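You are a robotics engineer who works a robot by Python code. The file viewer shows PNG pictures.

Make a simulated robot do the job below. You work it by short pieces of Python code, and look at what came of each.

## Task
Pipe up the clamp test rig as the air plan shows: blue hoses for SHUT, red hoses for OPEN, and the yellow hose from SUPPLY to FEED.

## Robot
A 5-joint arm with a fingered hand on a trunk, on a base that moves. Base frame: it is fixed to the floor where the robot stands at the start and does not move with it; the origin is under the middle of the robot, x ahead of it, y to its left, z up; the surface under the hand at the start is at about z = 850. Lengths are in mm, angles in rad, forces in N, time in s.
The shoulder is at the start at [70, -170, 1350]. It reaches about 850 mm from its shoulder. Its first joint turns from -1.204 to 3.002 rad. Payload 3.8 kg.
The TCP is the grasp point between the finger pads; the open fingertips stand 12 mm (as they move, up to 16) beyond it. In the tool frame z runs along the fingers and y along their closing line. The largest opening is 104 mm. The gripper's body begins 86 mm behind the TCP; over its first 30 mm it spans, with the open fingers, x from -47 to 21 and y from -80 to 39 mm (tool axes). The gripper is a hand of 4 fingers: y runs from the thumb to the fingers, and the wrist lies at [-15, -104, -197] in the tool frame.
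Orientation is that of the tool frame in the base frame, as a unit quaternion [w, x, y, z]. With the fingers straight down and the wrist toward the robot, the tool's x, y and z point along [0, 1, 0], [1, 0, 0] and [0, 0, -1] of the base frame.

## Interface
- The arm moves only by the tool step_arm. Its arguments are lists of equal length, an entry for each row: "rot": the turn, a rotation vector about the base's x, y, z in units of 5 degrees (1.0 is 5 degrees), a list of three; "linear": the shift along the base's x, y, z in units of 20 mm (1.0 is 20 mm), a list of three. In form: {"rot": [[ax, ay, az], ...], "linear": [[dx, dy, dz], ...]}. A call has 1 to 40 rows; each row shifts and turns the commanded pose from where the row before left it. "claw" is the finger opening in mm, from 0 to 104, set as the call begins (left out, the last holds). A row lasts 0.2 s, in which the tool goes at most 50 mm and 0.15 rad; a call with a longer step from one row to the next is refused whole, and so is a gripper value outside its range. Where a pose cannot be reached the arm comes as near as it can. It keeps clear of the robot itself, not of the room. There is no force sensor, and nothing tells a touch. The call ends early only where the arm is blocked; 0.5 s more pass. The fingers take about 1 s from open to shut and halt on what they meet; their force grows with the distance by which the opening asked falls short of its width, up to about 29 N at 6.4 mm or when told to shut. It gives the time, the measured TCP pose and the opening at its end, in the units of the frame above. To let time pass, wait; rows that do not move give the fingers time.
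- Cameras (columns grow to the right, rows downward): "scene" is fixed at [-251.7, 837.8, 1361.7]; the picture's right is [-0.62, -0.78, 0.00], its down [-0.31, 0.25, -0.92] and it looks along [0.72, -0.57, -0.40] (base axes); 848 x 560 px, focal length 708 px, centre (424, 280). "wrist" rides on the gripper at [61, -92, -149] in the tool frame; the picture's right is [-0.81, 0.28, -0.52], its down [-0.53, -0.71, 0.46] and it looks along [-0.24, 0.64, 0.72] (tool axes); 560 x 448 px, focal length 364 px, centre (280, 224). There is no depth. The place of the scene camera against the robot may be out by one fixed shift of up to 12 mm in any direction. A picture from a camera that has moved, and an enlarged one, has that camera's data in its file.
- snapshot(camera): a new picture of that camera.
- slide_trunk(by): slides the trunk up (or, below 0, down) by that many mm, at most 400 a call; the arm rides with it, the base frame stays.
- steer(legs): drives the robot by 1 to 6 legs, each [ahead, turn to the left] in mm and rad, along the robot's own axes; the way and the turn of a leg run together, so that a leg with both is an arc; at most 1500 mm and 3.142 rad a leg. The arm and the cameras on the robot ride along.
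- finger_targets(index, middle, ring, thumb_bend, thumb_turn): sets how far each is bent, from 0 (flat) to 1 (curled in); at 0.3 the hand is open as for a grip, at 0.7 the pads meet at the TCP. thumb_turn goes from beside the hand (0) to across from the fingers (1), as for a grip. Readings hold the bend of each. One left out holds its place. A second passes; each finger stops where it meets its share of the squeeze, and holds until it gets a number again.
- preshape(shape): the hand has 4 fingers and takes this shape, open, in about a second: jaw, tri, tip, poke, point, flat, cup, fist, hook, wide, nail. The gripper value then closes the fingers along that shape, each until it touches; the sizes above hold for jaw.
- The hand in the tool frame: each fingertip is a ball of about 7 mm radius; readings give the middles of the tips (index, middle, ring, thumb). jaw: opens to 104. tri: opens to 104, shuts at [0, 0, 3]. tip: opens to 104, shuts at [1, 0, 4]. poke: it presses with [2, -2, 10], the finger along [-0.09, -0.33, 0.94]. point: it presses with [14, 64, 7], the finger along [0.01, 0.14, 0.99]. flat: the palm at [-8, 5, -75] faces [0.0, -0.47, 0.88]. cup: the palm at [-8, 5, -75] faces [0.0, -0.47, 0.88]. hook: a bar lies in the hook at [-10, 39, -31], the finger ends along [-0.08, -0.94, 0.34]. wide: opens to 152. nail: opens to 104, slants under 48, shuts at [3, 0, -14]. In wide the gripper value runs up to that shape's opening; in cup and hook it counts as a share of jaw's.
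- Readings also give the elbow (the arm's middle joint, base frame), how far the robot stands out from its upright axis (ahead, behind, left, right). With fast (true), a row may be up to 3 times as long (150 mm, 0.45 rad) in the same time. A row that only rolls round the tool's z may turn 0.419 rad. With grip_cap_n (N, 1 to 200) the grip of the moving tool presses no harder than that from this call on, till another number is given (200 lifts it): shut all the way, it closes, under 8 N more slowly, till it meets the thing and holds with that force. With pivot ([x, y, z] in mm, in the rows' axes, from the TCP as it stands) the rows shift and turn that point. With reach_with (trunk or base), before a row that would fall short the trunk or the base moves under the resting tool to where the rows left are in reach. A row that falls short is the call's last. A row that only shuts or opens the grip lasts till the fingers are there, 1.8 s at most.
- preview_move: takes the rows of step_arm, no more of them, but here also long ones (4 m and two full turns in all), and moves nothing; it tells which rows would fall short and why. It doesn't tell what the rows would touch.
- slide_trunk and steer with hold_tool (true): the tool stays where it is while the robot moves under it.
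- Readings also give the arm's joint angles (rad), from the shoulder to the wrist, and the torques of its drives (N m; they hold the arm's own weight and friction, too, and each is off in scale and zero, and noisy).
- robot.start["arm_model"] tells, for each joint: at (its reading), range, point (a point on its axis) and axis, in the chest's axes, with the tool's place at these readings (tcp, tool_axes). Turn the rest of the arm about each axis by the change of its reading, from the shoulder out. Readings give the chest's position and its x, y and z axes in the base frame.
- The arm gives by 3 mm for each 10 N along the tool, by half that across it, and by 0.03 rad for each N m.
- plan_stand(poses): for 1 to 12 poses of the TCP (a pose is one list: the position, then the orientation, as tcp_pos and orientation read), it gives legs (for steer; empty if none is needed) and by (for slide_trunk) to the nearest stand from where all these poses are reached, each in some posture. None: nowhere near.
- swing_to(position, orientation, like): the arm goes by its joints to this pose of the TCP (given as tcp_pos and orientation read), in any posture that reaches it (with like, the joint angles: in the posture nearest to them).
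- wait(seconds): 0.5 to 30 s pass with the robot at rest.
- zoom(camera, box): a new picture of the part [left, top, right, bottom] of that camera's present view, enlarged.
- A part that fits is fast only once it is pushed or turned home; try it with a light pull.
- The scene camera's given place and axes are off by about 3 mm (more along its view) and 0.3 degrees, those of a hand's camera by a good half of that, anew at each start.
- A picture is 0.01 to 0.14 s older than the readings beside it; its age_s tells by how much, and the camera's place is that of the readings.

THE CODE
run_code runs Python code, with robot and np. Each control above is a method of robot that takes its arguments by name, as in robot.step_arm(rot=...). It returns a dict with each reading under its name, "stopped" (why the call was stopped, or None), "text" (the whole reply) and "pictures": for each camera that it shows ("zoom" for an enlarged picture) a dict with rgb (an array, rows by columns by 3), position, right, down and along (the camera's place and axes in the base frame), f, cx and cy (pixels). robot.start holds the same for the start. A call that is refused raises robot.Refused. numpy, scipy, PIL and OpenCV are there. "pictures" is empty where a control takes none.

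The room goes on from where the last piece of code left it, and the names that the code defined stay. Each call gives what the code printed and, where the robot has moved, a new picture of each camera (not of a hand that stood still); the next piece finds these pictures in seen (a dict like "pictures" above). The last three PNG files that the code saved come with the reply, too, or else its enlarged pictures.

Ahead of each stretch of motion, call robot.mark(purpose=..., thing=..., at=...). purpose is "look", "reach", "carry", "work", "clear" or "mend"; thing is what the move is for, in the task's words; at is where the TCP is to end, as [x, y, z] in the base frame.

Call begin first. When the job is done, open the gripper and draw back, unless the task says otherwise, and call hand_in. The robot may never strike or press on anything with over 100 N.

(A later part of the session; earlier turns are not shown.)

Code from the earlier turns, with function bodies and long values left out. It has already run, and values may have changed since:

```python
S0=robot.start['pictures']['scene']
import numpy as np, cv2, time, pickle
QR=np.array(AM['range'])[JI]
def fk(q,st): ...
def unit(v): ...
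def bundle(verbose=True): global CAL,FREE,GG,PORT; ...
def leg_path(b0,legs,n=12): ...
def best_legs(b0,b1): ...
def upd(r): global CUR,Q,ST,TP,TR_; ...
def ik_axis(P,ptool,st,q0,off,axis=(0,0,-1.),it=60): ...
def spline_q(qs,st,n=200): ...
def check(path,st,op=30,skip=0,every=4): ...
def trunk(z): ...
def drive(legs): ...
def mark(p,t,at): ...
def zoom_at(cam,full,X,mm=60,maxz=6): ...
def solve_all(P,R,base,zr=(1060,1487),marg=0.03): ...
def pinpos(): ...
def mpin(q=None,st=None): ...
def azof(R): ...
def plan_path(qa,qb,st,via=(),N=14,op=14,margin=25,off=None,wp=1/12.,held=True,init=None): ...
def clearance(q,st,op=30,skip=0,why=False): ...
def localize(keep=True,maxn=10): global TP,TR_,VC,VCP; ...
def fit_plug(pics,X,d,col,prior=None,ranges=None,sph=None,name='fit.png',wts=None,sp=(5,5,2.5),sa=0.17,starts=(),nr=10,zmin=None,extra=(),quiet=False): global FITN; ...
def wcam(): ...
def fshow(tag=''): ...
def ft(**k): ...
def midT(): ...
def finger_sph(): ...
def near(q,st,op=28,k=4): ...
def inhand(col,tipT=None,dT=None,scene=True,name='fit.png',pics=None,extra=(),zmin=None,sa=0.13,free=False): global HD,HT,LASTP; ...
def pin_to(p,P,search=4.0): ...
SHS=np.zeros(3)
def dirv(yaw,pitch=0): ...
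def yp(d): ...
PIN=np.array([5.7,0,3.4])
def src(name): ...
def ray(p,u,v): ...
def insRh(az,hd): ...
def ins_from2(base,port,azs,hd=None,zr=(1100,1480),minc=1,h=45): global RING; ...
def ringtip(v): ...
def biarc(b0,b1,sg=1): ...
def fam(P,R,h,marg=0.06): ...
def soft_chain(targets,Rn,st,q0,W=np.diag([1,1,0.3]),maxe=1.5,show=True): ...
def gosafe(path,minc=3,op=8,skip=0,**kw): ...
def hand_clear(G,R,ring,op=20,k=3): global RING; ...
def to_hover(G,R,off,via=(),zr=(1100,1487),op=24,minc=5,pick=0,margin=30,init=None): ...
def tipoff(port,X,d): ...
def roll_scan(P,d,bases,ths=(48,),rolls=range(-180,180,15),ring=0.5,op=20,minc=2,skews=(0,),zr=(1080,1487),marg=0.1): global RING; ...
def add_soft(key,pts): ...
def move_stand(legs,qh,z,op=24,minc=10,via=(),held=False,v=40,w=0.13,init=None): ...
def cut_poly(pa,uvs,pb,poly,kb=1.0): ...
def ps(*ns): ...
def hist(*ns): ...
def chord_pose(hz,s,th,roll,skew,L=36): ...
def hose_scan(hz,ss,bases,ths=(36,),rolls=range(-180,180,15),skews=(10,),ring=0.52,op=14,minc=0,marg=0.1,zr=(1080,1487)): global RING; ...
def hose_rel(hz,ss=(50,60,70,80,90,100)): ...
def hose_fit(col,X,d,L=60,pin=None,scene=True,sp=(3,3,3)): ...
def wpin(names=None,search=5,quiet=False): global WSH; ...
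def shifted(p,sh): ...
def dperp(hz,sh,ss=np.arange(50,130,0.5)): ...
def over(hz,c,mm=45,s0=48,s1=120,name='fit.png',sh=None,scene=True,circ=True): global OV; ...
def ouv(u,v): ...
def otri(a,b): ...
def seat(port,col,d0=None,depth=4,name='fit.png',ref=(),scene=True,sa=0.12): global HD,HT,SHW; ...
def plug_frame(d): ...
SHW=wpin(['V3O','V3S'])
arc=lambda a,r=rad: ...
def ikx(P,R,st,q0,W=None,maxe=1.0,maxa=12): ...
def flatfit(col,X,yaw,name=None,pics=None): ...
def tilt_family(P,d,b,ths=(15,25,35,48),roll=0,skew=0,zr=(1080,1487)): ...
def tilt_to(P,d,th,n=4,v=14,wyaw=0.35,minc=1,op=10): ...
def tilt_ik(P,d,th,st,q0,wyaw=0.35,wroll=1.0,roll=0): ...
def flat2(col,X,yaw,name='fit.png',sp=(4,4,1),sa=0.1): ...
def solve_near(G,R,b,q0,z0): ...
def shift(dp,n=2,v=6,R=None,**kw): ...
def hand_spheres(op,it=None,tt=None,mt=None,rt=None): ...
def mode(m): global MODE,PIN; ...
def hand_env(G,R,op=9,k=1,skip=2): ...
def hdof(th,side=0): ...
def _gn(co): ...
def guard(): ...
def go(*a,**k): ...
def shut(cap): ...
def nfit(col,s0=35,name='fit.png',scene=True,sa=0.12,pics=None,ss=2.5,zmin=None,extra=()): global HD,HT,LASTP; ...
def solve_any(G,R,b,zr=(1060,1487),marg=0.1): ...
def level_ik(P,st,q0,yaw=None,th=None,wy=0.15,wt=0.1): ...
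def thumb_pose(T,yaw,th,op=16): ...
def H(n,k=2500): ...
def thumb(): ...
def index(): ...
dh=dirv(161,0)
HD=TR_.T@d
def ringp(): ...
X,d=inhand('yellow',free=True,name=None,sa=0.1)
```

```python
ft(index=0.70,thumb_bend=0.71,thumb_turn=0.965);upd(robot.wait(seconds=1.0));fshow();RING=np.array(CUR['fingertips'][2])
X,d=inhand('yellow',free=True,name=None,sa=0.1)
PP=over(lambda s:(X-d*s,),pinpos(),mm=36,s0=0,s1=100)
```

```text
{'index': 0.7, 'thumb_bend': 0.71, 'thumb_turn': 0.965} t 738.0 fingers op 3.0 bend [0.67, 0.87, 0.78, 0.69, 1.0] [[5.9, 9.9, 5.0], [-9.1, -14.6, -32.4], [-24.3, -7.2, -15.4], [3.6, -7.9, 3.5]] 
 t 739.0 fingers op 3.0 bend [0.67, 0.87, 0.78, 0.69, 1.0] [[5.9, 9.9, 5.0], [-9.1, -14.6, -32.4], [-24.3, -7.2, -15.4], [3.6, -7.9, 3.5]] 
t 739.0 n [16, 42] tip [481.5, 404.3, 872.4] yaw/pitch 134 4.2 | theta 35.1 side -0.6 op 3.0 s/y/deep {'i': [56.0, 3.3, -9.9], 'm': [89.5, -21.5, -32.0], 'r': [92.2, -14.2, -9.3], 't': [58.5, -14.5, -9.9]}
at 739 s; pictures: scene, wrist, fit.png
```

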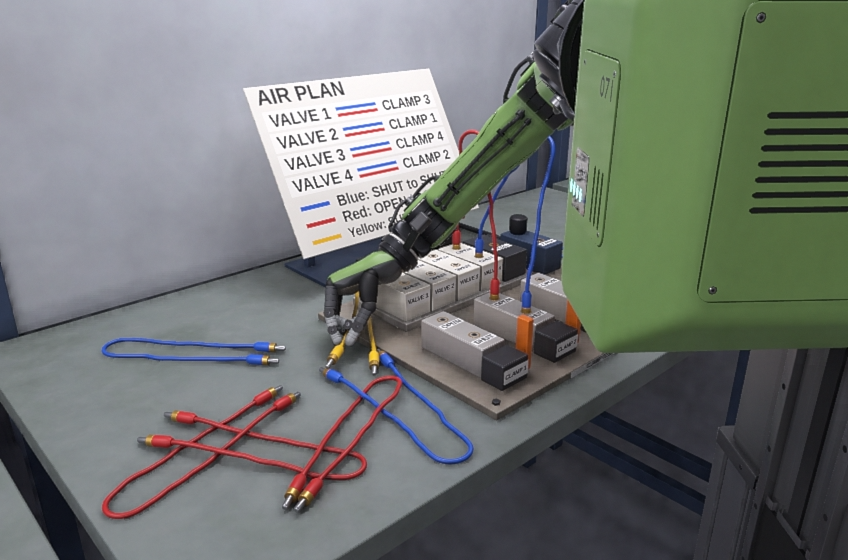

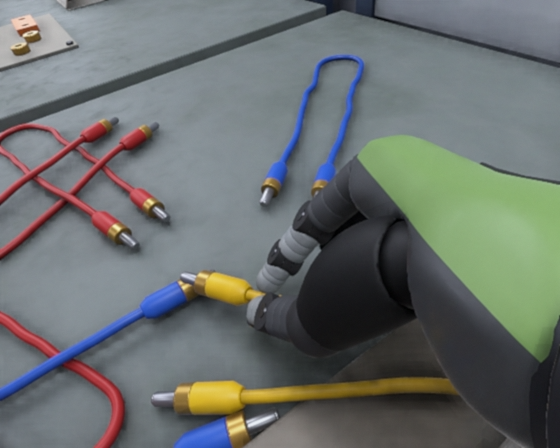

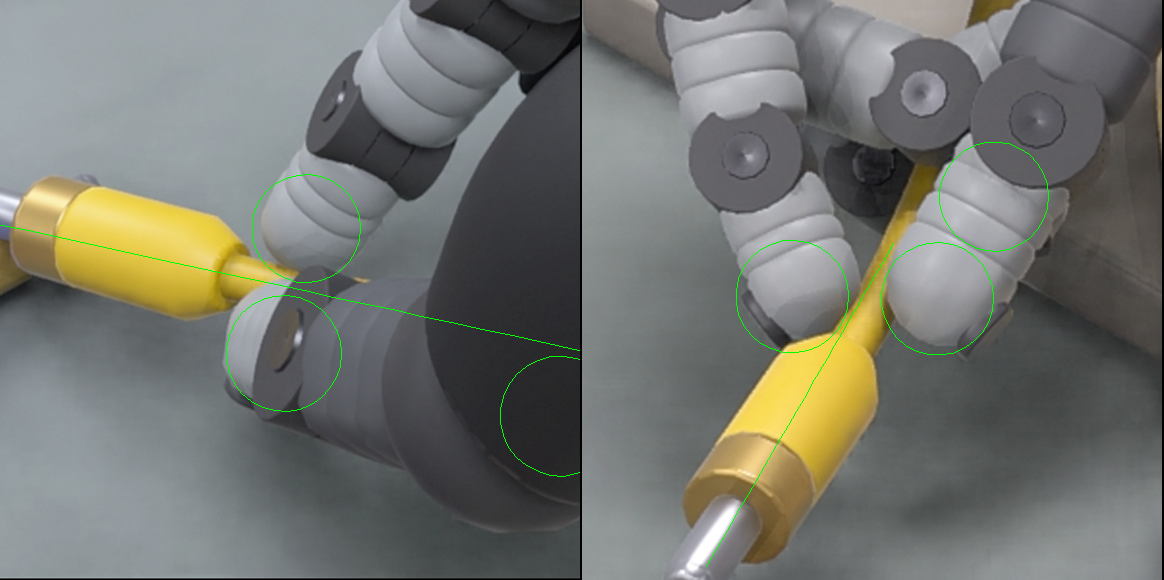

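```python
d=dirv(133,-14);X=TP+TR_@midT()+d*56
X,d=inhand('yellow',TR_.T@(X-TP),TR_.T@d,free=True,name=None,sa=0.12)
mark('carry','yellow hose to FEED',PORT['FEED']+[0,0,60])
trunk(1484);fshow()
X,d=inhand('yellow',free=True,name=None,sa=0.15)
PP=over(None,pinpos()+[20,-30,-80],mm=150,circ=False)
```

```text
t 739.0 n [51, 18] tip [485.9, 405.2, 867.4] yaw/pitch 126 -9.5 | theta 48.9 side 7.9 op 3.0 s/y/deep {'i': [54.6, 7.7, -1.3], 'm': [95.7, -10.7, -15.4], 'r': [91.9, -4.7, 7.5], 't': [59.7, -9.5, -1.3]}
t 741.6 stopped None tcp [521.5, 353.1, 1052.0] op 3.0 st [-59.9, 375.5, 0.949, 1480.6] q [-0.83, 1.34, 1.3, 0.68, 1.92] model-meas [1.8, 0.8, -0.4] 0.2
 t 741.6 fingers op 3.0 bend [0.67, 0.87, 0.78, 0.69, 1.0] [[5.9, 9.9, 5.0], [-9.1, -14.6, -32.4], [-24.3, -7.2, -15.4], [3.6, -7.9, 3.5]] 
t 741.6 n [40, 48] tip [484.7, 403.5, 1037.7] yaw/pitch 128 -12.2 | theta 51.9 side 5.6 op 3.0 s/y/deep {'i': [55.4, 7.3, -2.1], 'm': [96.3, -12.7, -14.4], 'r': [91.6, -6.9, 8.4], 't': [59.8, -10.2, -2.1]}
at 744 s; pictures: scene, wrist, fit.png
```

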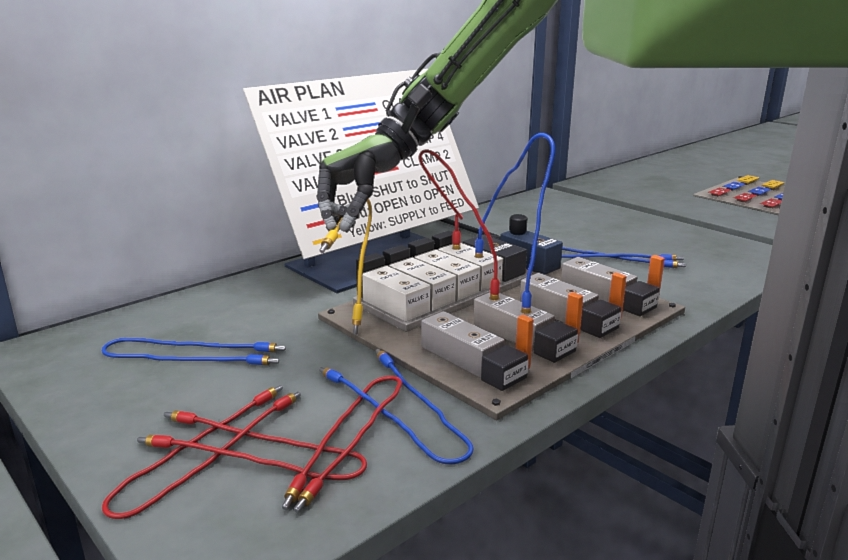

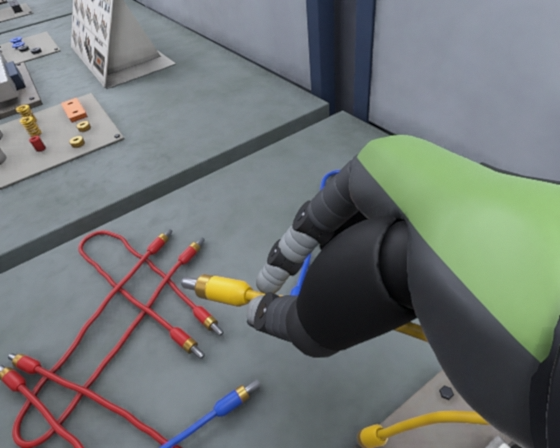

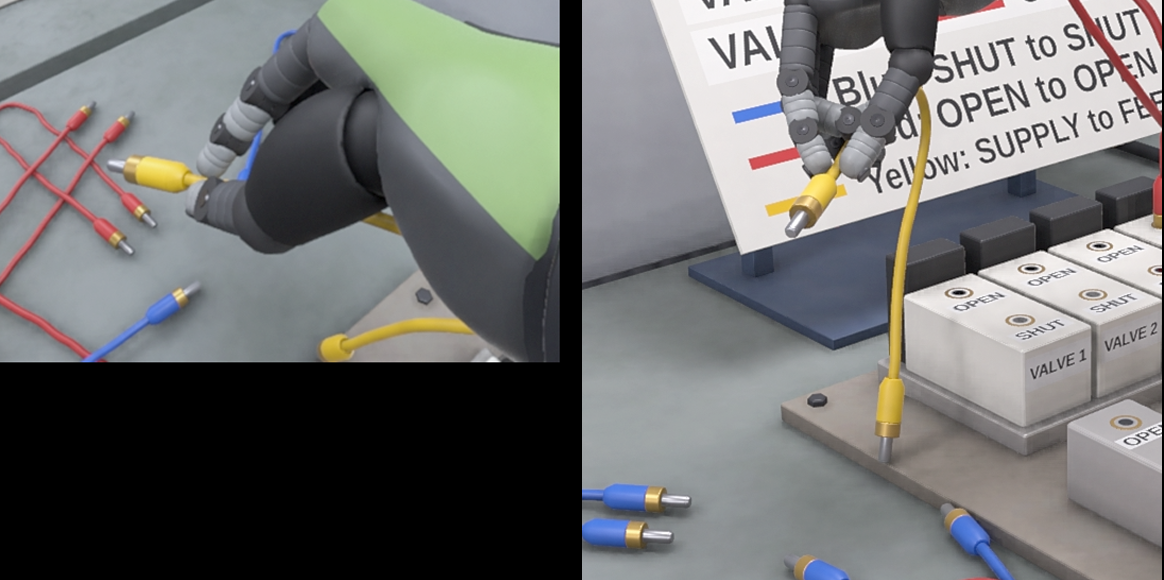

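```python
print(src('plan_path')[1][:1800]);print(src('best_legs')[1])
hd=hdof(43,3);RING=np.array(CUR['fingertips'][2])
for b in ((-142,132,0.70),(-151,183,0.61),(-120,60,0.8),(-160,100,0.6)):
    b=np.array(b,float)
    for port in ('FEED','SUP'):
        print(b,port,[(a,round(z),round(o[0][0]),o[0][1],o[0][2],round(o[1]),round(float(np.minimum(q-QR[:,0],QR[:,1]-q).min()),2)) for a,z,q,o in ins_from2(b,port,range(-15,61,15),hd=hd,minc=-10,h=55)])
```

```text
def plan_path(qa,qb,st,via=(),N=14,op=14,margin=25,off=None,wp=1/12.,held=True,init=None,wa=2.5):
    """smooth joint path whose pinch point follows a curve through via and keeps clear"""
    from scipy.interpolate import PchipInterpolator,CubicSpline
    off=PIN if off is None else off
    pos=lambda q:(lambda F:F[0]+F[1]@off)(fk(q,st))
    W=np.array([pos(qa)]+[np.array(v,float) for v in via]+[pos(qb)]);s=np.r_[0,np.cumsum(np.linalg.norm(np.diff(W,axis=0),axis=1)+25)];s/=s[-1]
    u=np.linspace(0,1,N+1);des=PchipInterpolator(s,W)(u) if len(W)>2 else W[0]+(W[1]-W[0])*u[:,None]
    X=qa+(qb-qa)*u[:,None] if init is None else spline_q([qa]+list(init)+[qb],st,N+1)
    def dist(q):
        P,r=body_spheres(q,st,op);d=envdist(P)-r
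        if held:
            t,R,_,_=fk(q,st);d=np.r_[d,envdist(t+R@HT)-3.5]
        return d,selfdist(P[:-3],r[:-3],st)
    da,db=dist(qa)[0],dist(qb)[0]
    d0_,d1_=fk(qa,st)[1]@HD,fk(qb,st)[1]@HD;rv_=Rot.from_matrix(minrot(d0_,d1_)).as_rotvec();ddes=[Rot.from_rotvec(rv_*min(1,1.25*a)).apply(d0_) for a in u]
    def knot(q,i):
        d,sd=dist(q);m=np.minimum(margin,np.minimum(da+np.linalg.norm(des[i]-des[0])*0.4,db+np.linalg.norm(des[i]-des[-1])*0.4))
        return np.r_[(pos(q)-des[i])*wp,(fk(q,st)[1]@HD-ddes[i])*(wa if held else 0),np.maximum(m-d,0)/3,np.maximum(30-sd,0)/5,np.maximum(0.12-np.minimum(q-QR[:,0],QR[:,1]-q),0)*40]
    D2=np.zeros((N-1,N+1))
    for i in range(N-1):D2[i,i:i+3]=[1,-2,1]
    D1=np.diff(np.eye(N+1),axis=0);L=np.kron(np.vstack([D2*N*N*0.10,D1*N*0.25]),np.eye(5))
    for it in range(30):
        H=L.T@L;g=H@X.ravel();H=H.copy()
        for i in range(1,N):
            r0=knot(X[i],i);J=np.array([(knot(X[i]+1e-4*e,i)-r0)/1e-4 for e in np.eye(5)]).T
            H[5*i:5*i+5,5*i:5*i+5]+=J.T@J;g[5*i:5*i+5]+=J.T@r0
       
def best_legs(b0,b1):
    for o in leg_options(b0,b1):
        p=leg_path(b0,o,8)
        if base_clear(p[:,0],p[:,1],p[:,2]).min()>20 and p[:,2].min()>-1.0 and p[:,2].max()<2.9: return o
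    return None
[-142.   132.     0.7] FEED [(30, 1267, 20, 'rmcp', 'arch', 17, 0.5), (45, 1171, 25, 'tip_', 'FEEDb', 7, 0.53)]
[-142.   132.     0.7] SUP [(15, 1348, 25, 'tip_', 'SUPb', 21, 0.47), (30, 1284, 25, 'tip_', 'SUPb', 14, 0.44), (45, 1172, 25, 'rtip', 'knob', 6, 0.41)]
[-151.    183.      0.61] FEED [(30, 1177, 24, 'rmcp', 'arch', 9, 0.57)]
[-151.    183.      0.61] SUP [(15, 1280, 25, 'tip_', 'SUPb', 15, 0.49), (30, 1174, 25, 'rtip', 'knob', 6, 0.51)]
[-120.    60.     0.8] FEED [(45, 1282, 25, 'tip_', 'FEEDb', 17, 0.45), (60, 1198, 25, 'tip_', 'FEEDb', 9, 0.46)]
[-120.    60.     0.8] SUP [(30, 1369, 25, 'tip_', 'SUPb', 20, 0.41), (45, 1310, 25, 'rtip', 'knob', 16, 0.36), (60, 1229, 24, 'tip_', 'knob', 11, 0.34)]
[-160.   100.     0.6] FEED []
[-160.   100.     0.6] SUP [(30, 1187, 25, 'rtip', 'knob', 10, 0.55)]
at 744 s; pictures: none, as the robot has not moved
```

```python
B1=np.array([-142,132,0.70]);legs=best_legs(ST[:3],B1);print(legs);lp=leg_path(ST,legs,6);print(lp.round(2))
(az,zi,qi,_),=ins_from2(B1,'FEED',(30,),hd=hd,minc=-10,h=55);print(qi.round(2),zi)
st1=np.r_[B1,ST[3]]
for P in ((586,-3,1250),(586,-20,1380),(520,-40,1380),(450,-60,1380)):
    q,e,a=ik_axis(np.array(P,float),hd,st1,qi,PIN);print(P,q.round(2),round(e,1),round(a,1),round(azof(fk(q,st1)[1])),[mpin(q,np.r_[p[:3],ST[3]]).round().tolist() for p in lp[::3]],clearance(q,ST,6,0,True))
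```

```text
[[0, np.float64(0.2962040164513917)], [np.float64(-256.96820815034687), 0], [0, np.float64(-0.5456000562789308)]]
[[ -59.9   375.5     0.95]
 [ -59.9   375.5     1.  ]
 [ -59.9   375.5     1.05]
 [ -59.9   375.5     1.1 ]
 [ -59.9   375.5     1.15]
 [ -59.9   375.5     1.2 ]
 [ -59.9   375.5     1.25]
 [ -73.58  334.92    1.25]
 [ -87.27  294.33    1.25]
 [-100.95  253.75    1.25]
 [-114.63  213.17    1.25]
 [-128.32  172.58    1.25]
 [-142.    132.      1.25]
 [-142.    132.      1.15]
 [-142.    132.      1.06]
 [-142.    132.      0.97]
 [-142.    132.      0.88]
 [-142.    132.      0.79]
 [-142.    132.      0.7 ]]
[-0.65  1.67  1.17  0.88  0.21] 1266.705539231943
(586, -3, 1250) [-0.64  1.77  1.04  1.16  0.2 ] 0.0 0.0 37 [[679.0, 424.0, 1250.0], [664.0, 533.0, 1250.0], [632.0, 638.0, 1250.0], [591.0, 516.0, 1250.0], [550.0, 394.0, 1250.0], [595.0, 198.0, 1250.0], [586.0, -3.0, 1250.0]] (199.9, 'tip_', 'sign', 'self', 253, 'ua')
(586, -20, 1380) [-0.55  1.92  0.76  1.59  0.27] 0.0 0.0 46 [[683.0, 408.0, 1380.0], [670.0, 517.0, 1380.0], [641.0, 623.0, 1380.0], [600.0, 502.0, 1380.0], [559.0, 380.0, 1380.0], [600.0, 182.0, 1380.0], [586.0, -20.0, 1380.0]] (178.5, 'wrist', 'wall', 'self', 242, 'ua')
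(520, -40, 1380) [-0.74  1.97  0.6   1.98 -0.11] 12.3 2.3 69 [[635.0, 375.0, 1376.0], [628.0, 478.0, 1376.0], [605.0, 578.0, 1376.0], [564.0, 456.0, 1376.0], [523.0, 334.0, 1376.0], [553.0, 148.0, 1376.0], [532.0, -40.0, 1376.0]] (167.8, 'wrist', 'wall', 'self', 239, 'ua')
(450, -60, 1380) [-1.12  2.22  0.06  1.98 -1.06] 180.1 46.7 70 [[712.0, 424.0, 1423.0], [696.0, 538.0, 1423.0], [664.0, 647.0, 1423.0], [623.0, 526.0, 1423.0], [582.0, 404.0, 1423.0], [628.0, 199.0, 1423.0], [618.0, -11.0, 1423.0]] (114.7, 'cam', 'wall', 'self', 223, 'ua')
at 744 s; pictures: none, as the robot has not moved
```

```python
qd,e,a=ik_axis(np.array([586,-20,1380.]),hd,st1,qi,PIN)
path=plan_path(Q,qd,ST,via=[(550,375,1170)],op=6,wa=2);check(path,ST,6)
for q in path[::20]: t,R_,_,_=fk(q,ST);print((t+R_@PIN).round(),yp(R_@HD),round(azof(R_)),q.round(2))
```

```text
path: min clear (19.3, 'wr1', 'arch') at 0.0 self 242 z 1052.0 1386.0 len 380.0
[ 519.  359. 1053.] (128, -12) 133 [-0.83  1.34  1.3   0.68  1.92]
[ 526.  364. 1085.] (140, -16) 132 [-0.77  1.36  1.22  0.9   1.66]
[ 535.  369. 1119.] (149, -22) 124 [-0.7   1.39  1.15  1.1   1.4 ]
[ 545.  373. 1153.] (154, -30) 113 [-0.65  1.42  1.09  1.27  1.15]
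[ 558.  378. 1187.] (155, -40) 102 [-0.6   1.46  1.05  1.41  0.92]
[ 573.  383. 1220.] (154, -48) 93 [-0.57  1.52  1.01  1.5   0.73]
[ 590.  388. 1253.] (150, -57) 87 [-0.54  1.59  0.97  1.57  0.58]
[ 610.  393. 1286.] (144, -64) 81 [-0.53  1.67  0.93  1.6   0.46]
[ 633.  398. 1318.] (135, -71) 75 [-0.53  1.76  0.88  1.61  0.37]
[ 658.  403. 1350.] (117, -77) 68 [-0.54  1.84  0.82  1.61  0.32]
at 744 s; pictures: none, as the robot has not moved
```

```python
gosafe(path,minc=10,op=6,v=24,w=0.10,acc=6);upd(robot.wait(seconds=1.0));fshow()
X,d=inhand('yellow',free=True,name=None,sa=0.2,scene=False)
PP=over(None,pinpos()+[0,0,-60],mm=150,circ=False)
```

```text
path: min clear (19.3, 'wr1', 'arch') at 0.0 self 242 z 1052.0 1386.0 len 380.0
t 750.7 stopped None tcp [682.2, 408.6, 1387.9] op 3.0 st [-61.0, 375.2, 0.949, 1482.6] q [-0.55, 1.91, 0.76, 1.59, 0.27] model-meas [0.0, -0.6, 1.9] 0.18
   joints allow a turn about the tool's z of : [0.175, 0.0]
   rows 30 end err [0.6, 0.1, 1.1] [0.13, 0.15, 0.01]
 t 752.1 fingers op 3.0 bend [0.67, 0.87, 0.78, 0.71, 1.0] [[5.9, 9.9, 5.0], [-9.1, -14.6, -32.4], [-24.3, -7.2, -15.4], [3.6, -7.9, 3.5]] 
t 752.1 n [72] tip [690.1, 423.9, 1318.3] yaw/pitch 36 -81.0 | theta 50.9 side -1.5 op 3.0 s/y/deep {'i': [63.3, 5.9, -8.3], 'm': [101.1, -19.0, -21.4], 'r': [97.7, -12.6, 1.4], 't': [65.4, -12.0, -8.3]}
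at 753 s; pictures: scene, wrist, fit.png
```

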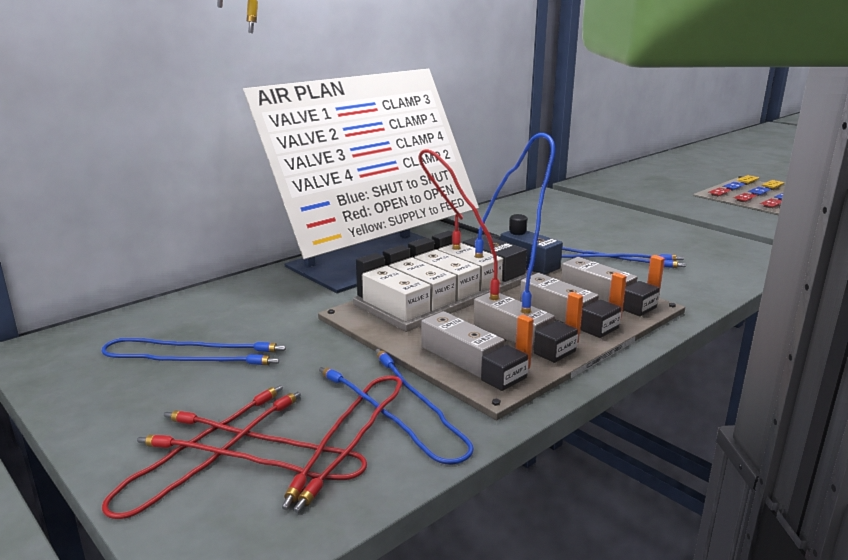

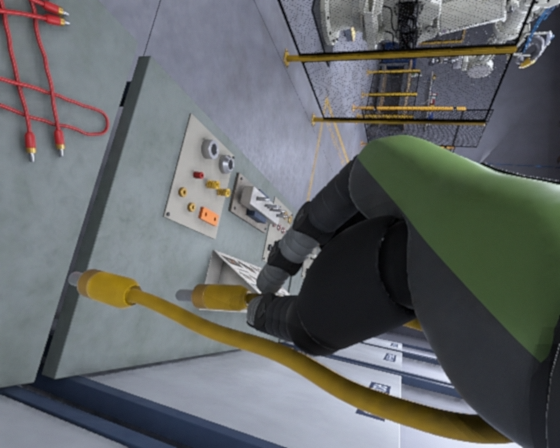

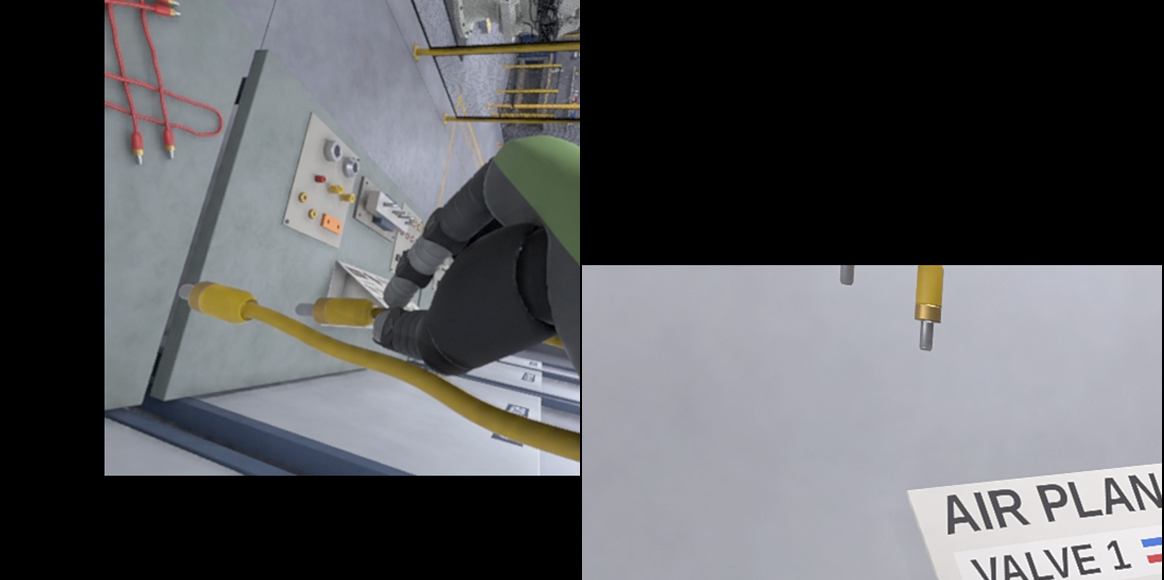

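```python
Xa=otri((297,311),(847,284));Xb=otri((181,291),(926,350));Xb2=otri((221,301),(929,290))
print(Xa-pinpos(),Xb-Xa,yp(unit(Xb-Xb2)),azof(TR_))
vb=Xb-Xa;print(np.hypot(*vb[:2]),np.degrees(np.arctan2(vb[1],vb[0]))-azof(TR_))
```

```text
tri [ 691.3  416.5 1323.3] gap 1.1
   tri [ 694.4  373.8 1288.9] gap 1.7
   tri [ 694.8  368.4 1318.7] gap 2.6
[  9.57   8.77 -57.63] [  3.04 -42.69 -34.36] (95, -80) 61.06872679512478
42.7973105075436 -147.0020367119443
at 753 s; pictures: none, as the robot has not moved
```

```python
HT=TR_.T@(Xa-TP);HD=TR_.T@unit(Xa-(TP+TR_@midT()));HT2=TR_.T@(Xb-TP);HD2=TR_.T@unit(Xb-Xb2);print(HT,HD,HT2,HD2)
legs=best_legs(ST[:3],B1);print(legs)
drive(legs);fshow()
st=ST.copy()
for az in (20,25,30,35):
    R=insRh(az,hd);o=solve_all(PORT['SUP']+[0,0,10]-R@HT2,R,ST,(1100,1487),0.1);o2=solve_all(PORT['FEED']-R@HT,R,ST,(1100,1487),0.1)
    print(az,[(q.round(2).tolist(),round(z),near(q,np.r_[ST[:3],z],6,3)) for q,z in o+o2])
```

```text
[39.79 -1.93 51.61] [ 0.59 -0.05  0.8 ] [ 90.79 -21.98  48.65] [0.61 0.14 0.78]
[[0, np.float64(0.29964973257071525)], [np.float64(-256.4607182396556), 0], [0, np.float64(-0.5490457723982544)]]
t 757.2 stopped None tcp [584.7, -22.2, 1387.9] op 2.9 st [-142.0, 133.0, 0.695, 1482.6] q [-0.55, 1.92, 0.76, 1.59, 0.27] model-meas [0.8, 0.2, 1.4] 0.2
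 t 757.2 fingers op 2.9 bend [0.67, 0.87, 0.78, 0.71, 1.0] [[5.9, 9.9, 5.0], [-9.1, -14.6, -32.4], [-24.3, -7.2, -15.4], [3.6, -7.9, 3.5]] 
20 [([-0.67, 1.54, 1.1, 0.82, 0.17], 1356, [('ttip', 'knob', 64.8), ('itip', 'knob', 70.3), ('tip_', 'knob', 78.2)]), ([-0.66, 1.57, 1.32, 0.6, 0.21], 1321, [('rmcp', 'arch', 16.6), ('rprox', 'arch', 20.3), ('rpip', 'arch', 20.9)])]
25 [([-0.68, 1.57, 1.05, 0.93, 0.15], 1341, [('ttip', 'knob', 65.5), ('itip', 'knob', 71.9), ('tip_', 'knob', 78.4)]), ([-0.67, 1.6, 1.27, 0.72, 0.19], 1307, [('rmcp', 'arch', 21.3), ('rpip', 'arch', 22.4), ('rprox', 'arch', 23.6)])]
30 [([-0.69, 1.6, 1.01, 1.05, 0.13], 1323, [('ttip', 'knob', 66.4), ('itip', 'knob', 73.6), ('tip_', 'knob', 78.7)]), ([-0.67, 1.64, 1.21, 0.85, 0.17], 1289, [('rpip', 'arch', 24.3), ('rmcp', 'arch', 26.2), ('rprox', 'arch', 27.4)])]
35 [([-0.7, 1.64, 0.96, 1.17, 0.11], 1303, [('ttip', 'knob', 67.3), ('itip', 'knob', 75.3), ('tip_', 'knob', 78.9)]), ([-0.67, 1.68, 1.15, 0.98, 0.16], 1268, [('rpip', 'arch', 26.5), ('rmcp', 'arch', 31.4), ('rprox', 'arch', 31.4)])]
at 758 s; pictures: scene, wrist
```

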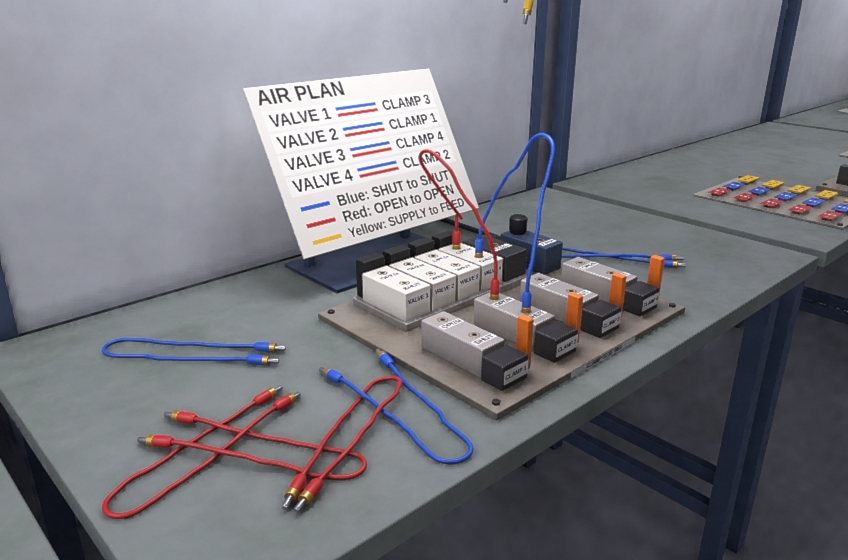

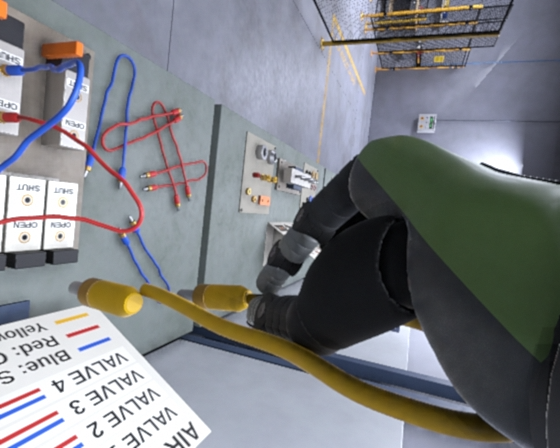

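```python
upd(robot.wait(seconds=0.5))
PP=over(None,TP+TR_@HT2+[0,0,40],mm=80,circ=False)
```

```text
at 761 s; pictures: scene, wrist, fit.png
```

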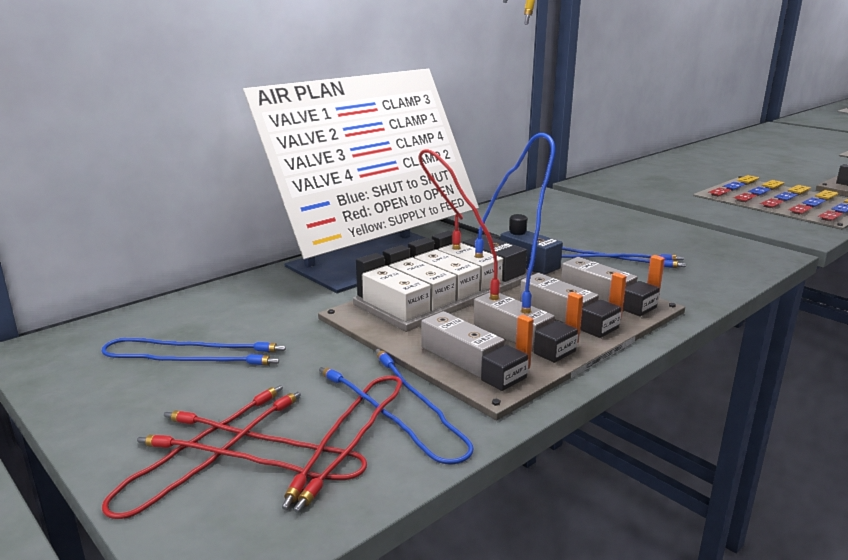

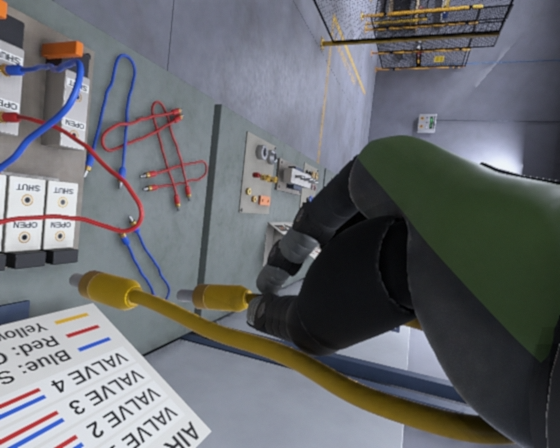

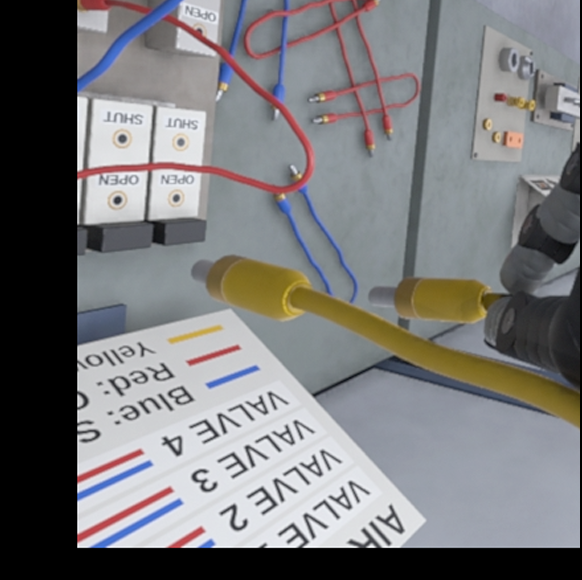

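```python
hd=hdof(51,0)
for az in (20,25,30,35,40):
    R=insRh(az,hd);o=solve_all(PORT['SUP']+[0,0,5]-R@HT2,R,ST,(1100,1487),0.1);o2=solve_all(PORT['FEED']-R@HT,R,ST,(1100,1487),0.1)
    print(az,(R@(HT2-HT)).round(),[(q.round(2).tolist(),round(z),near(q,np.r_[ST[:3],z],6,3)) for q,z in o+o2])
```

```text
20 [-32. -33. -30.] [([-0.69, 1.68, 0.98, 1.0, 0.41], 1293, [('ttip', 'knob', 54.0), ('itip', 'knob', 59.5), ('tip_', 'knob', 67.8)]), ([-0.69, 1.7, 1.23, 0.75, 0.43], 1287, [('ipip', 'arch', 26.6), ('mprox', 'arch', 27.3), ('rmcp', 'arch', 28.0)])]
25 [-29. -36. -30.] [([-0.7, 1.72, 0.93, 1.11, 0.39], 1273, [('ttip', 'knob', 54.6), ('itip', 'knob', 61.1), ('tip_', 'knob', 67.9)]), ([-0.69, 1.74, 1.17, 0.88, 0.41], 1268, [('rmcp', 'arch', 29.6), ('mpip', 'arch', 29.8), ('ipip', 'arch', 29.8)])]
30 [-26. -38. -30.] [([-0.69, 1.75, 0.88, 1.23, 0.37], 1249, [('ttip', 'knob', 55.3), ('itip', 'knob', 62.9), ('tip_', 'knob', 68.1)]), ([-0.68, 1.77, 1.11, 1.01, 0.39], 1245, [('rpip', 'arch', 30.4), ('mpip', 'arch', 31.3), ('rmcp', 'arch', 31.5)])]
35 [-22. -40. -30.] [([-0.69, 1.8, 0.81, 1.36, 0.35], 1220, [('ttip', 'knob', 56.3), ('itip', 'knob', 64.8), ('tip_', 'knob', 68.3)]), ([-0.67, 1.82, 1.04, 1.14, 0.38], 1216, [('rpip', 'arch', 30.4), ('mpip', 'arch', 33.0), ('rprox', 'arch', 33.8)])]
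40 [-19. -42. -30.] [([-0.67, 1.85, 0.73, 1.52, 0.35], 1177, [('ttip', 'knob', 57.3), ('itip', 'knob', 66.8), ('tip_', 'knob', 68.6)]), ([-0.66, 1.87, 0.96, 1.3, 0.38], 1177, [('rpip', 'arch', 30.8), ('mpip', 'arch', 35.0), ('rprox', 'arch', 35.6)])]
at 761 s; pictures: none, as the robot has not moved
```

```python
R=insRh(25,hd);(qs_,zs_),=solve_all(PORT['SUP']+[0,0,5]-R@HT2,R,ST,(1100,1487),0.1)
mark('carry','yellow hose end to SUPPLY',fk(qs_,np.r_[ST[:3],zs_])[0])
path=spline_q([Q,qs_],ST);gosafe(path,minc=20,op=6,v=24,w=0.10,acc=5)
print(min(clearance(qs_,np.r_[ST[:3],z],6)[0] for z in np.linspace(zs_,ST[3],10)))
trunk(zs_+30);upd(robot.wait(seconds=1.0));fshow()
PP=over(None,PORT['SUP']+[0,0,40],mm=70,circ=False)
```

```text
path: min clear (157.3, 'ipip', 'arch') at 1.0 self 242 z 1226.0 1389.0 len 170.0
t 764.7 stopped None tcp [594.7, -65.1, 1225.2] op 2.9 st [-142.2, 131.9, 0.695, 1482.6] q [-0.7, 1.72, 0.93, 1.11, 0.39] model-meas [-0.4, -0.1, 0.8] 0.08
   joints allow a turn about the tool's z of : [0.0, -0.349]
   rows 13 end err [1.2, 0.5, 0.9] [0.07, -0.12, 0.13]
54.5954891149937
t 767.3 stopped None tcp [593.6, -63.8, 1048.3] op 2.9 st [-142.4, 133.2, 0.695, 1305.3] q [-0.7, 1.72, 0.94, 1.1, 0.39] model-meas [1.3, 0.2, -0.9] 0.07
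 t 768.8 fingers op 2.9 bend [0.67, 0.87, 0.78, 0.71, 1.0] [[5.3, 9.8, 4.1], [-9.1, -14.6, -32.4], [-24.3, -7.2, -15.4], [3.6, -7.9, 3.5]]
at 769 s; pictures: scene, wrist, fit.png
```

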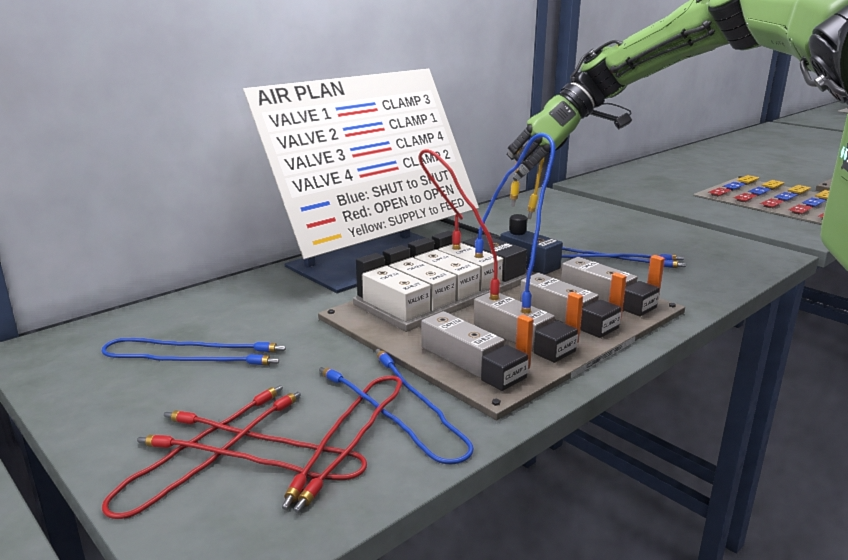

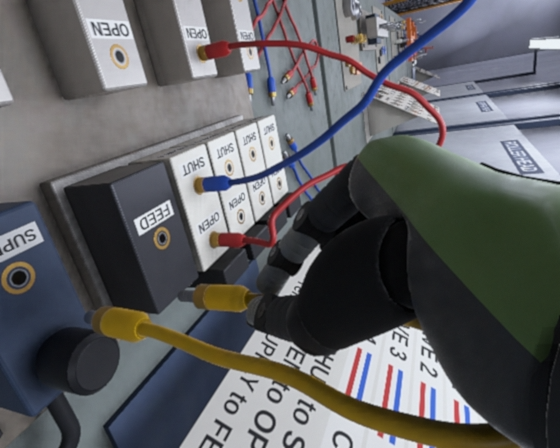

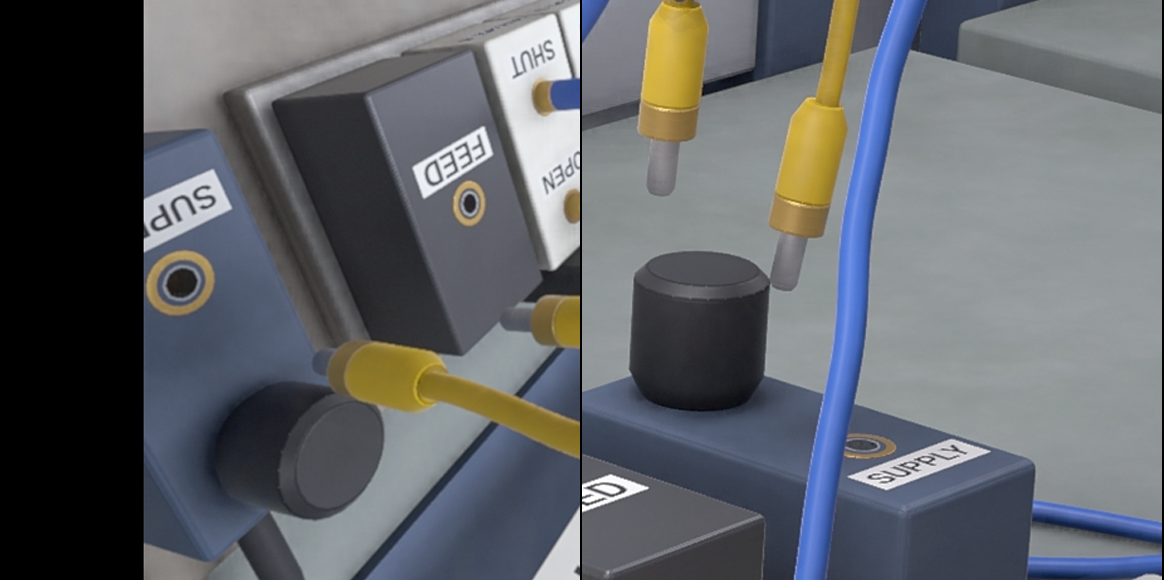

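```python
code='''
def pinned(port,c,mm,ref=()):
    global SHW,SHS
    pics=[];out=[]
    for kd in 'ws':
        p=zoom_at('wrist',wcam(),c,mm) if kd=='w' else zoom_at('scene',S0,c,mm)
        if p is None: continue
        sh=None
        for n in [port]+list(ref):
            f,sh=pin_to(p,PORT[n])
            if sh is not None: break
        if sh is None: f=shifted(p,SHW if kd=='w' else SHS)
        elif kd=='s': SHS=sh
        else: SHW=sh
        pics.append(f);out.append(None if sh is None else sh.round(1).tolist())
    return pics,out
def free_plug(port,col,X,d,ref=(),name='fit.png',sp=(3,3,3),sa=0.1):
    """a plug that is not in the pinch, against the port"""
    P=PORT[port];c=(P+X+[0,0,30])/2;pics,out=pinned(port,c,max(85,np.linalg.norm(X-P)+70),ref)
    an=np.linspace(0,2*np.pi,24);ring=P+7.4*np.c_[np.cos(an),np.sin(an),0*an]
    X,d=fit_plug(pics,X,d,col,None,None,finger_sph(),None,sp=sp,sa=sa,zmin=P[2],quiet=True)
    X,d=fit_plug(pics,X,d,col,None,None,finger_sph(),name,sp=(1.5,1.5,1.5),sa=0.05,zmin=P[2],quiet=True,extra=[ring])
    print('n',FITN,'shifts',out,'tip-port',(X-P).round(1).tolist(),'tilt',np.degrees(d[:2]).round(1).tolist());return X,d
'''
exec(code);open('lib69.py','w').write(code)
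Xb=otri((316,362),(783,288));Xb2=otri((370,370),(800,212));db=unit(Xb-Xb2)
Xb,db=free_plug('SUP','yellow',Xb,db,ref=['FEED'])
```

```text
tri [591.5 -98.5 950.8] gap 2.1
   tri [ 590.2 -100.1  971. ] gap 0.1
n [65, 53] shifts [[0.2, 0.6, 1.3], [-0.1, -0.1, -0.1]] tip-port [24.0, 5.7, 35.6] tilt [4.5, 9.1]
at 769 s; pictures: fit.png
```

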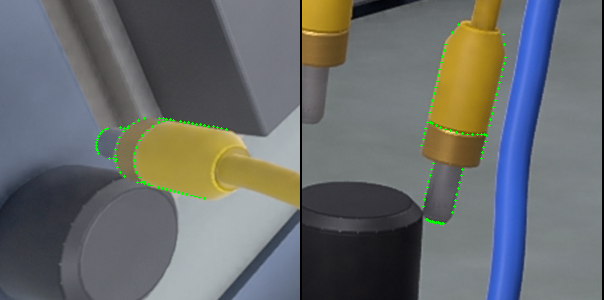

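```python
v=PORT['SUP']+[0,0,22]-Xb;t0=TP.copy()
shift(v,n=2,v=10)
trunk(ST[3]-15);upd(robot.wait(seconds=1.0))
Xb,db=free_plug('SUP','yellow',Xb+TP-t0,db,ref=['FEED'],sp=(4,4,3))
PP=over(None,PORT['SUP']+[0,0,15],mm=40,circ=False,name='a.png')
```

```text
t 771.8 stopped None tcp [572.1, -70.7, 1018.4] op 2.9 st [-142.0, 133.7, 0.695, 1289.3] q [-0.71, 1.68, 0.92, 1.2, 0.36] model-meas [-1.0, 1.4, -0.0] 0.08
n [18, 26] shifts [[0.0, 0.6, 1.5], [-0.1, -0.1, -0.1]] tip-port [-4.1, -6.4, 8.3] tilt [0.7, -2.9]
at 773 s; pictures: scene, wrist, fit.png, a.png
```

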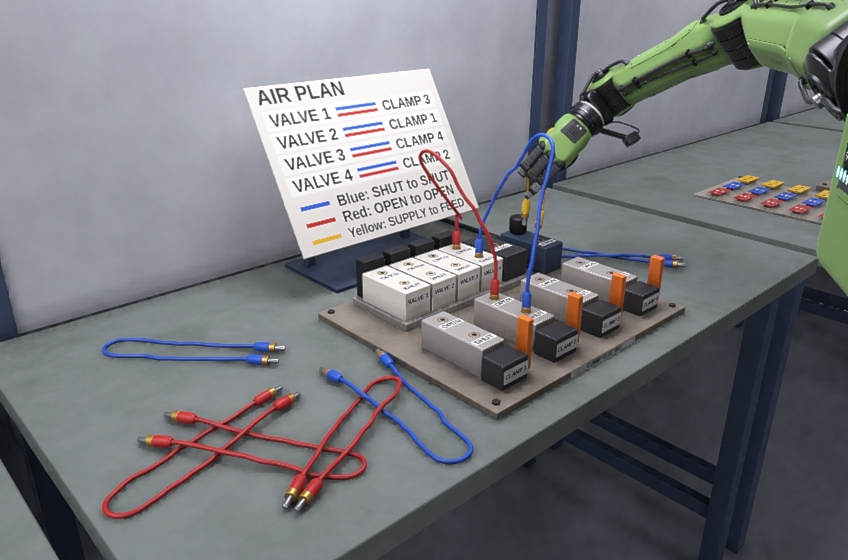

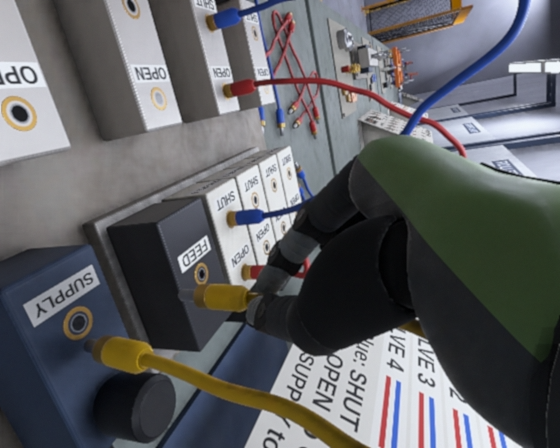

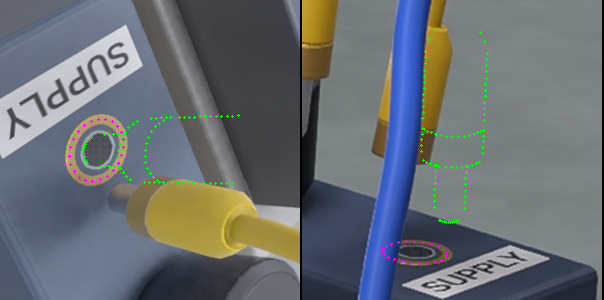

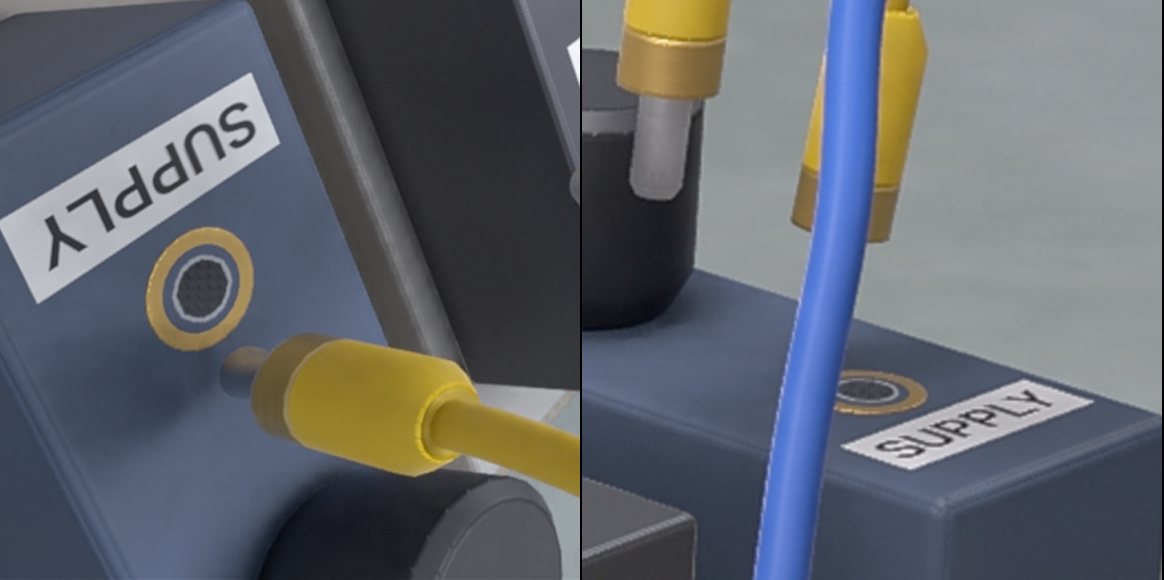

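```python
C1_=otri((290,388),(845,210));C2_=otri((437,422),(893,12));db=unit(C1_-C2_);Xb=C1_+db*19;print(Xb-PORT['SUP'],db)
Xb,db=free_plug('SUP','yellow',Xb,db,ref=['FEED'],sp=(1.5,1.5,1.5),sa=0.04)
```

```text
tri [ 578.3 -110.   937.2] gap 3.6
   tri [ 577.3 -114.7  966. ] gap 1.7
[11.54 -4.43  2.05] [ 0.04  0.16 -0.99]
n [43, 38] shifts [[0.0, 0.6, 1.5], [-0.1, -0.1, -0.1]] tip-port [10.9, -2.8, 5.1] tilt [0.4, 9.2]
at 773 s; pictures: fit.png
```

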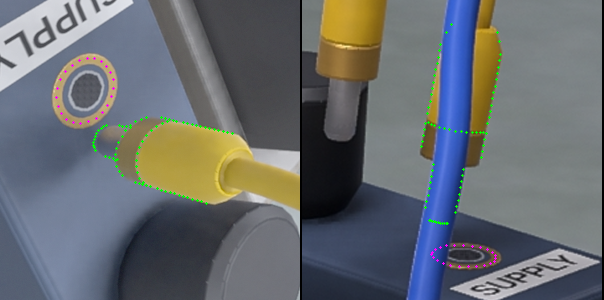

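```python
code='''
def move_pt(X,targets,v=8,minc=2,w=0.06):
    """a point that rides with the hand goes through the targets; the hand only turns about the upright"""
    t,R,_,_=fk(Q,ST);off=R.T@(np.array(X)-t);dn=R.T@np.array([0,0,-1.]);qs=[Q]
    for a in targets:
        q,e,an=ik_axis(np.array(a,float),dn,ST,qs[-1],off);qs.append(q)
        if e>0.3 or an>0.5: raise RuntimeError('move_pt: out of reach')
    path=spline_q(qs,ST);c=min(clearance(q,ST,6,1,True) for q in path[::20].tolist()+[path[-1]]) if False else min(clearance(q,ST,6,1,True)[0] for q in list(path[::20])+[path[-1]])
    if c<minc: raise RuntimeError('move_pt: too close %g'%c)
    go(path,v=v,w=w,acc=4,v1=3,quiet=True);print('t',CUR['t'],'az',round(azof(TR_)),'op',CUR['opening'],'clear',round(c))
'''
exec(code);open('lib69.py','a').write(code)
move_pt(Xb,[PORT['SUP']+[0,0,4.5]],v=6);upd(robot.wait(seconds=1.0))
Xb,db=free_plug('SUP','yellow',PORT['SUP']+[0,0,4.5],db,ref=['FEED'],sp=(2,2,2),sa=0.04)
PP=over(None,PORT['SUP']+[0,0,15],mm=30,circ=False,name='a.png')
```

```text
t 774.4 az 37 op 2.9 clear 74
n [52, 48] shifts [[-1.0, 0.3, 0.2], [-0.1, -0.1, -0.1]] tip-port [0.6, 1.2, 4.3] tilt [-0.1, 10.1]
at 776 s; pictures: scene, wrist, fit.png, a.png
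```

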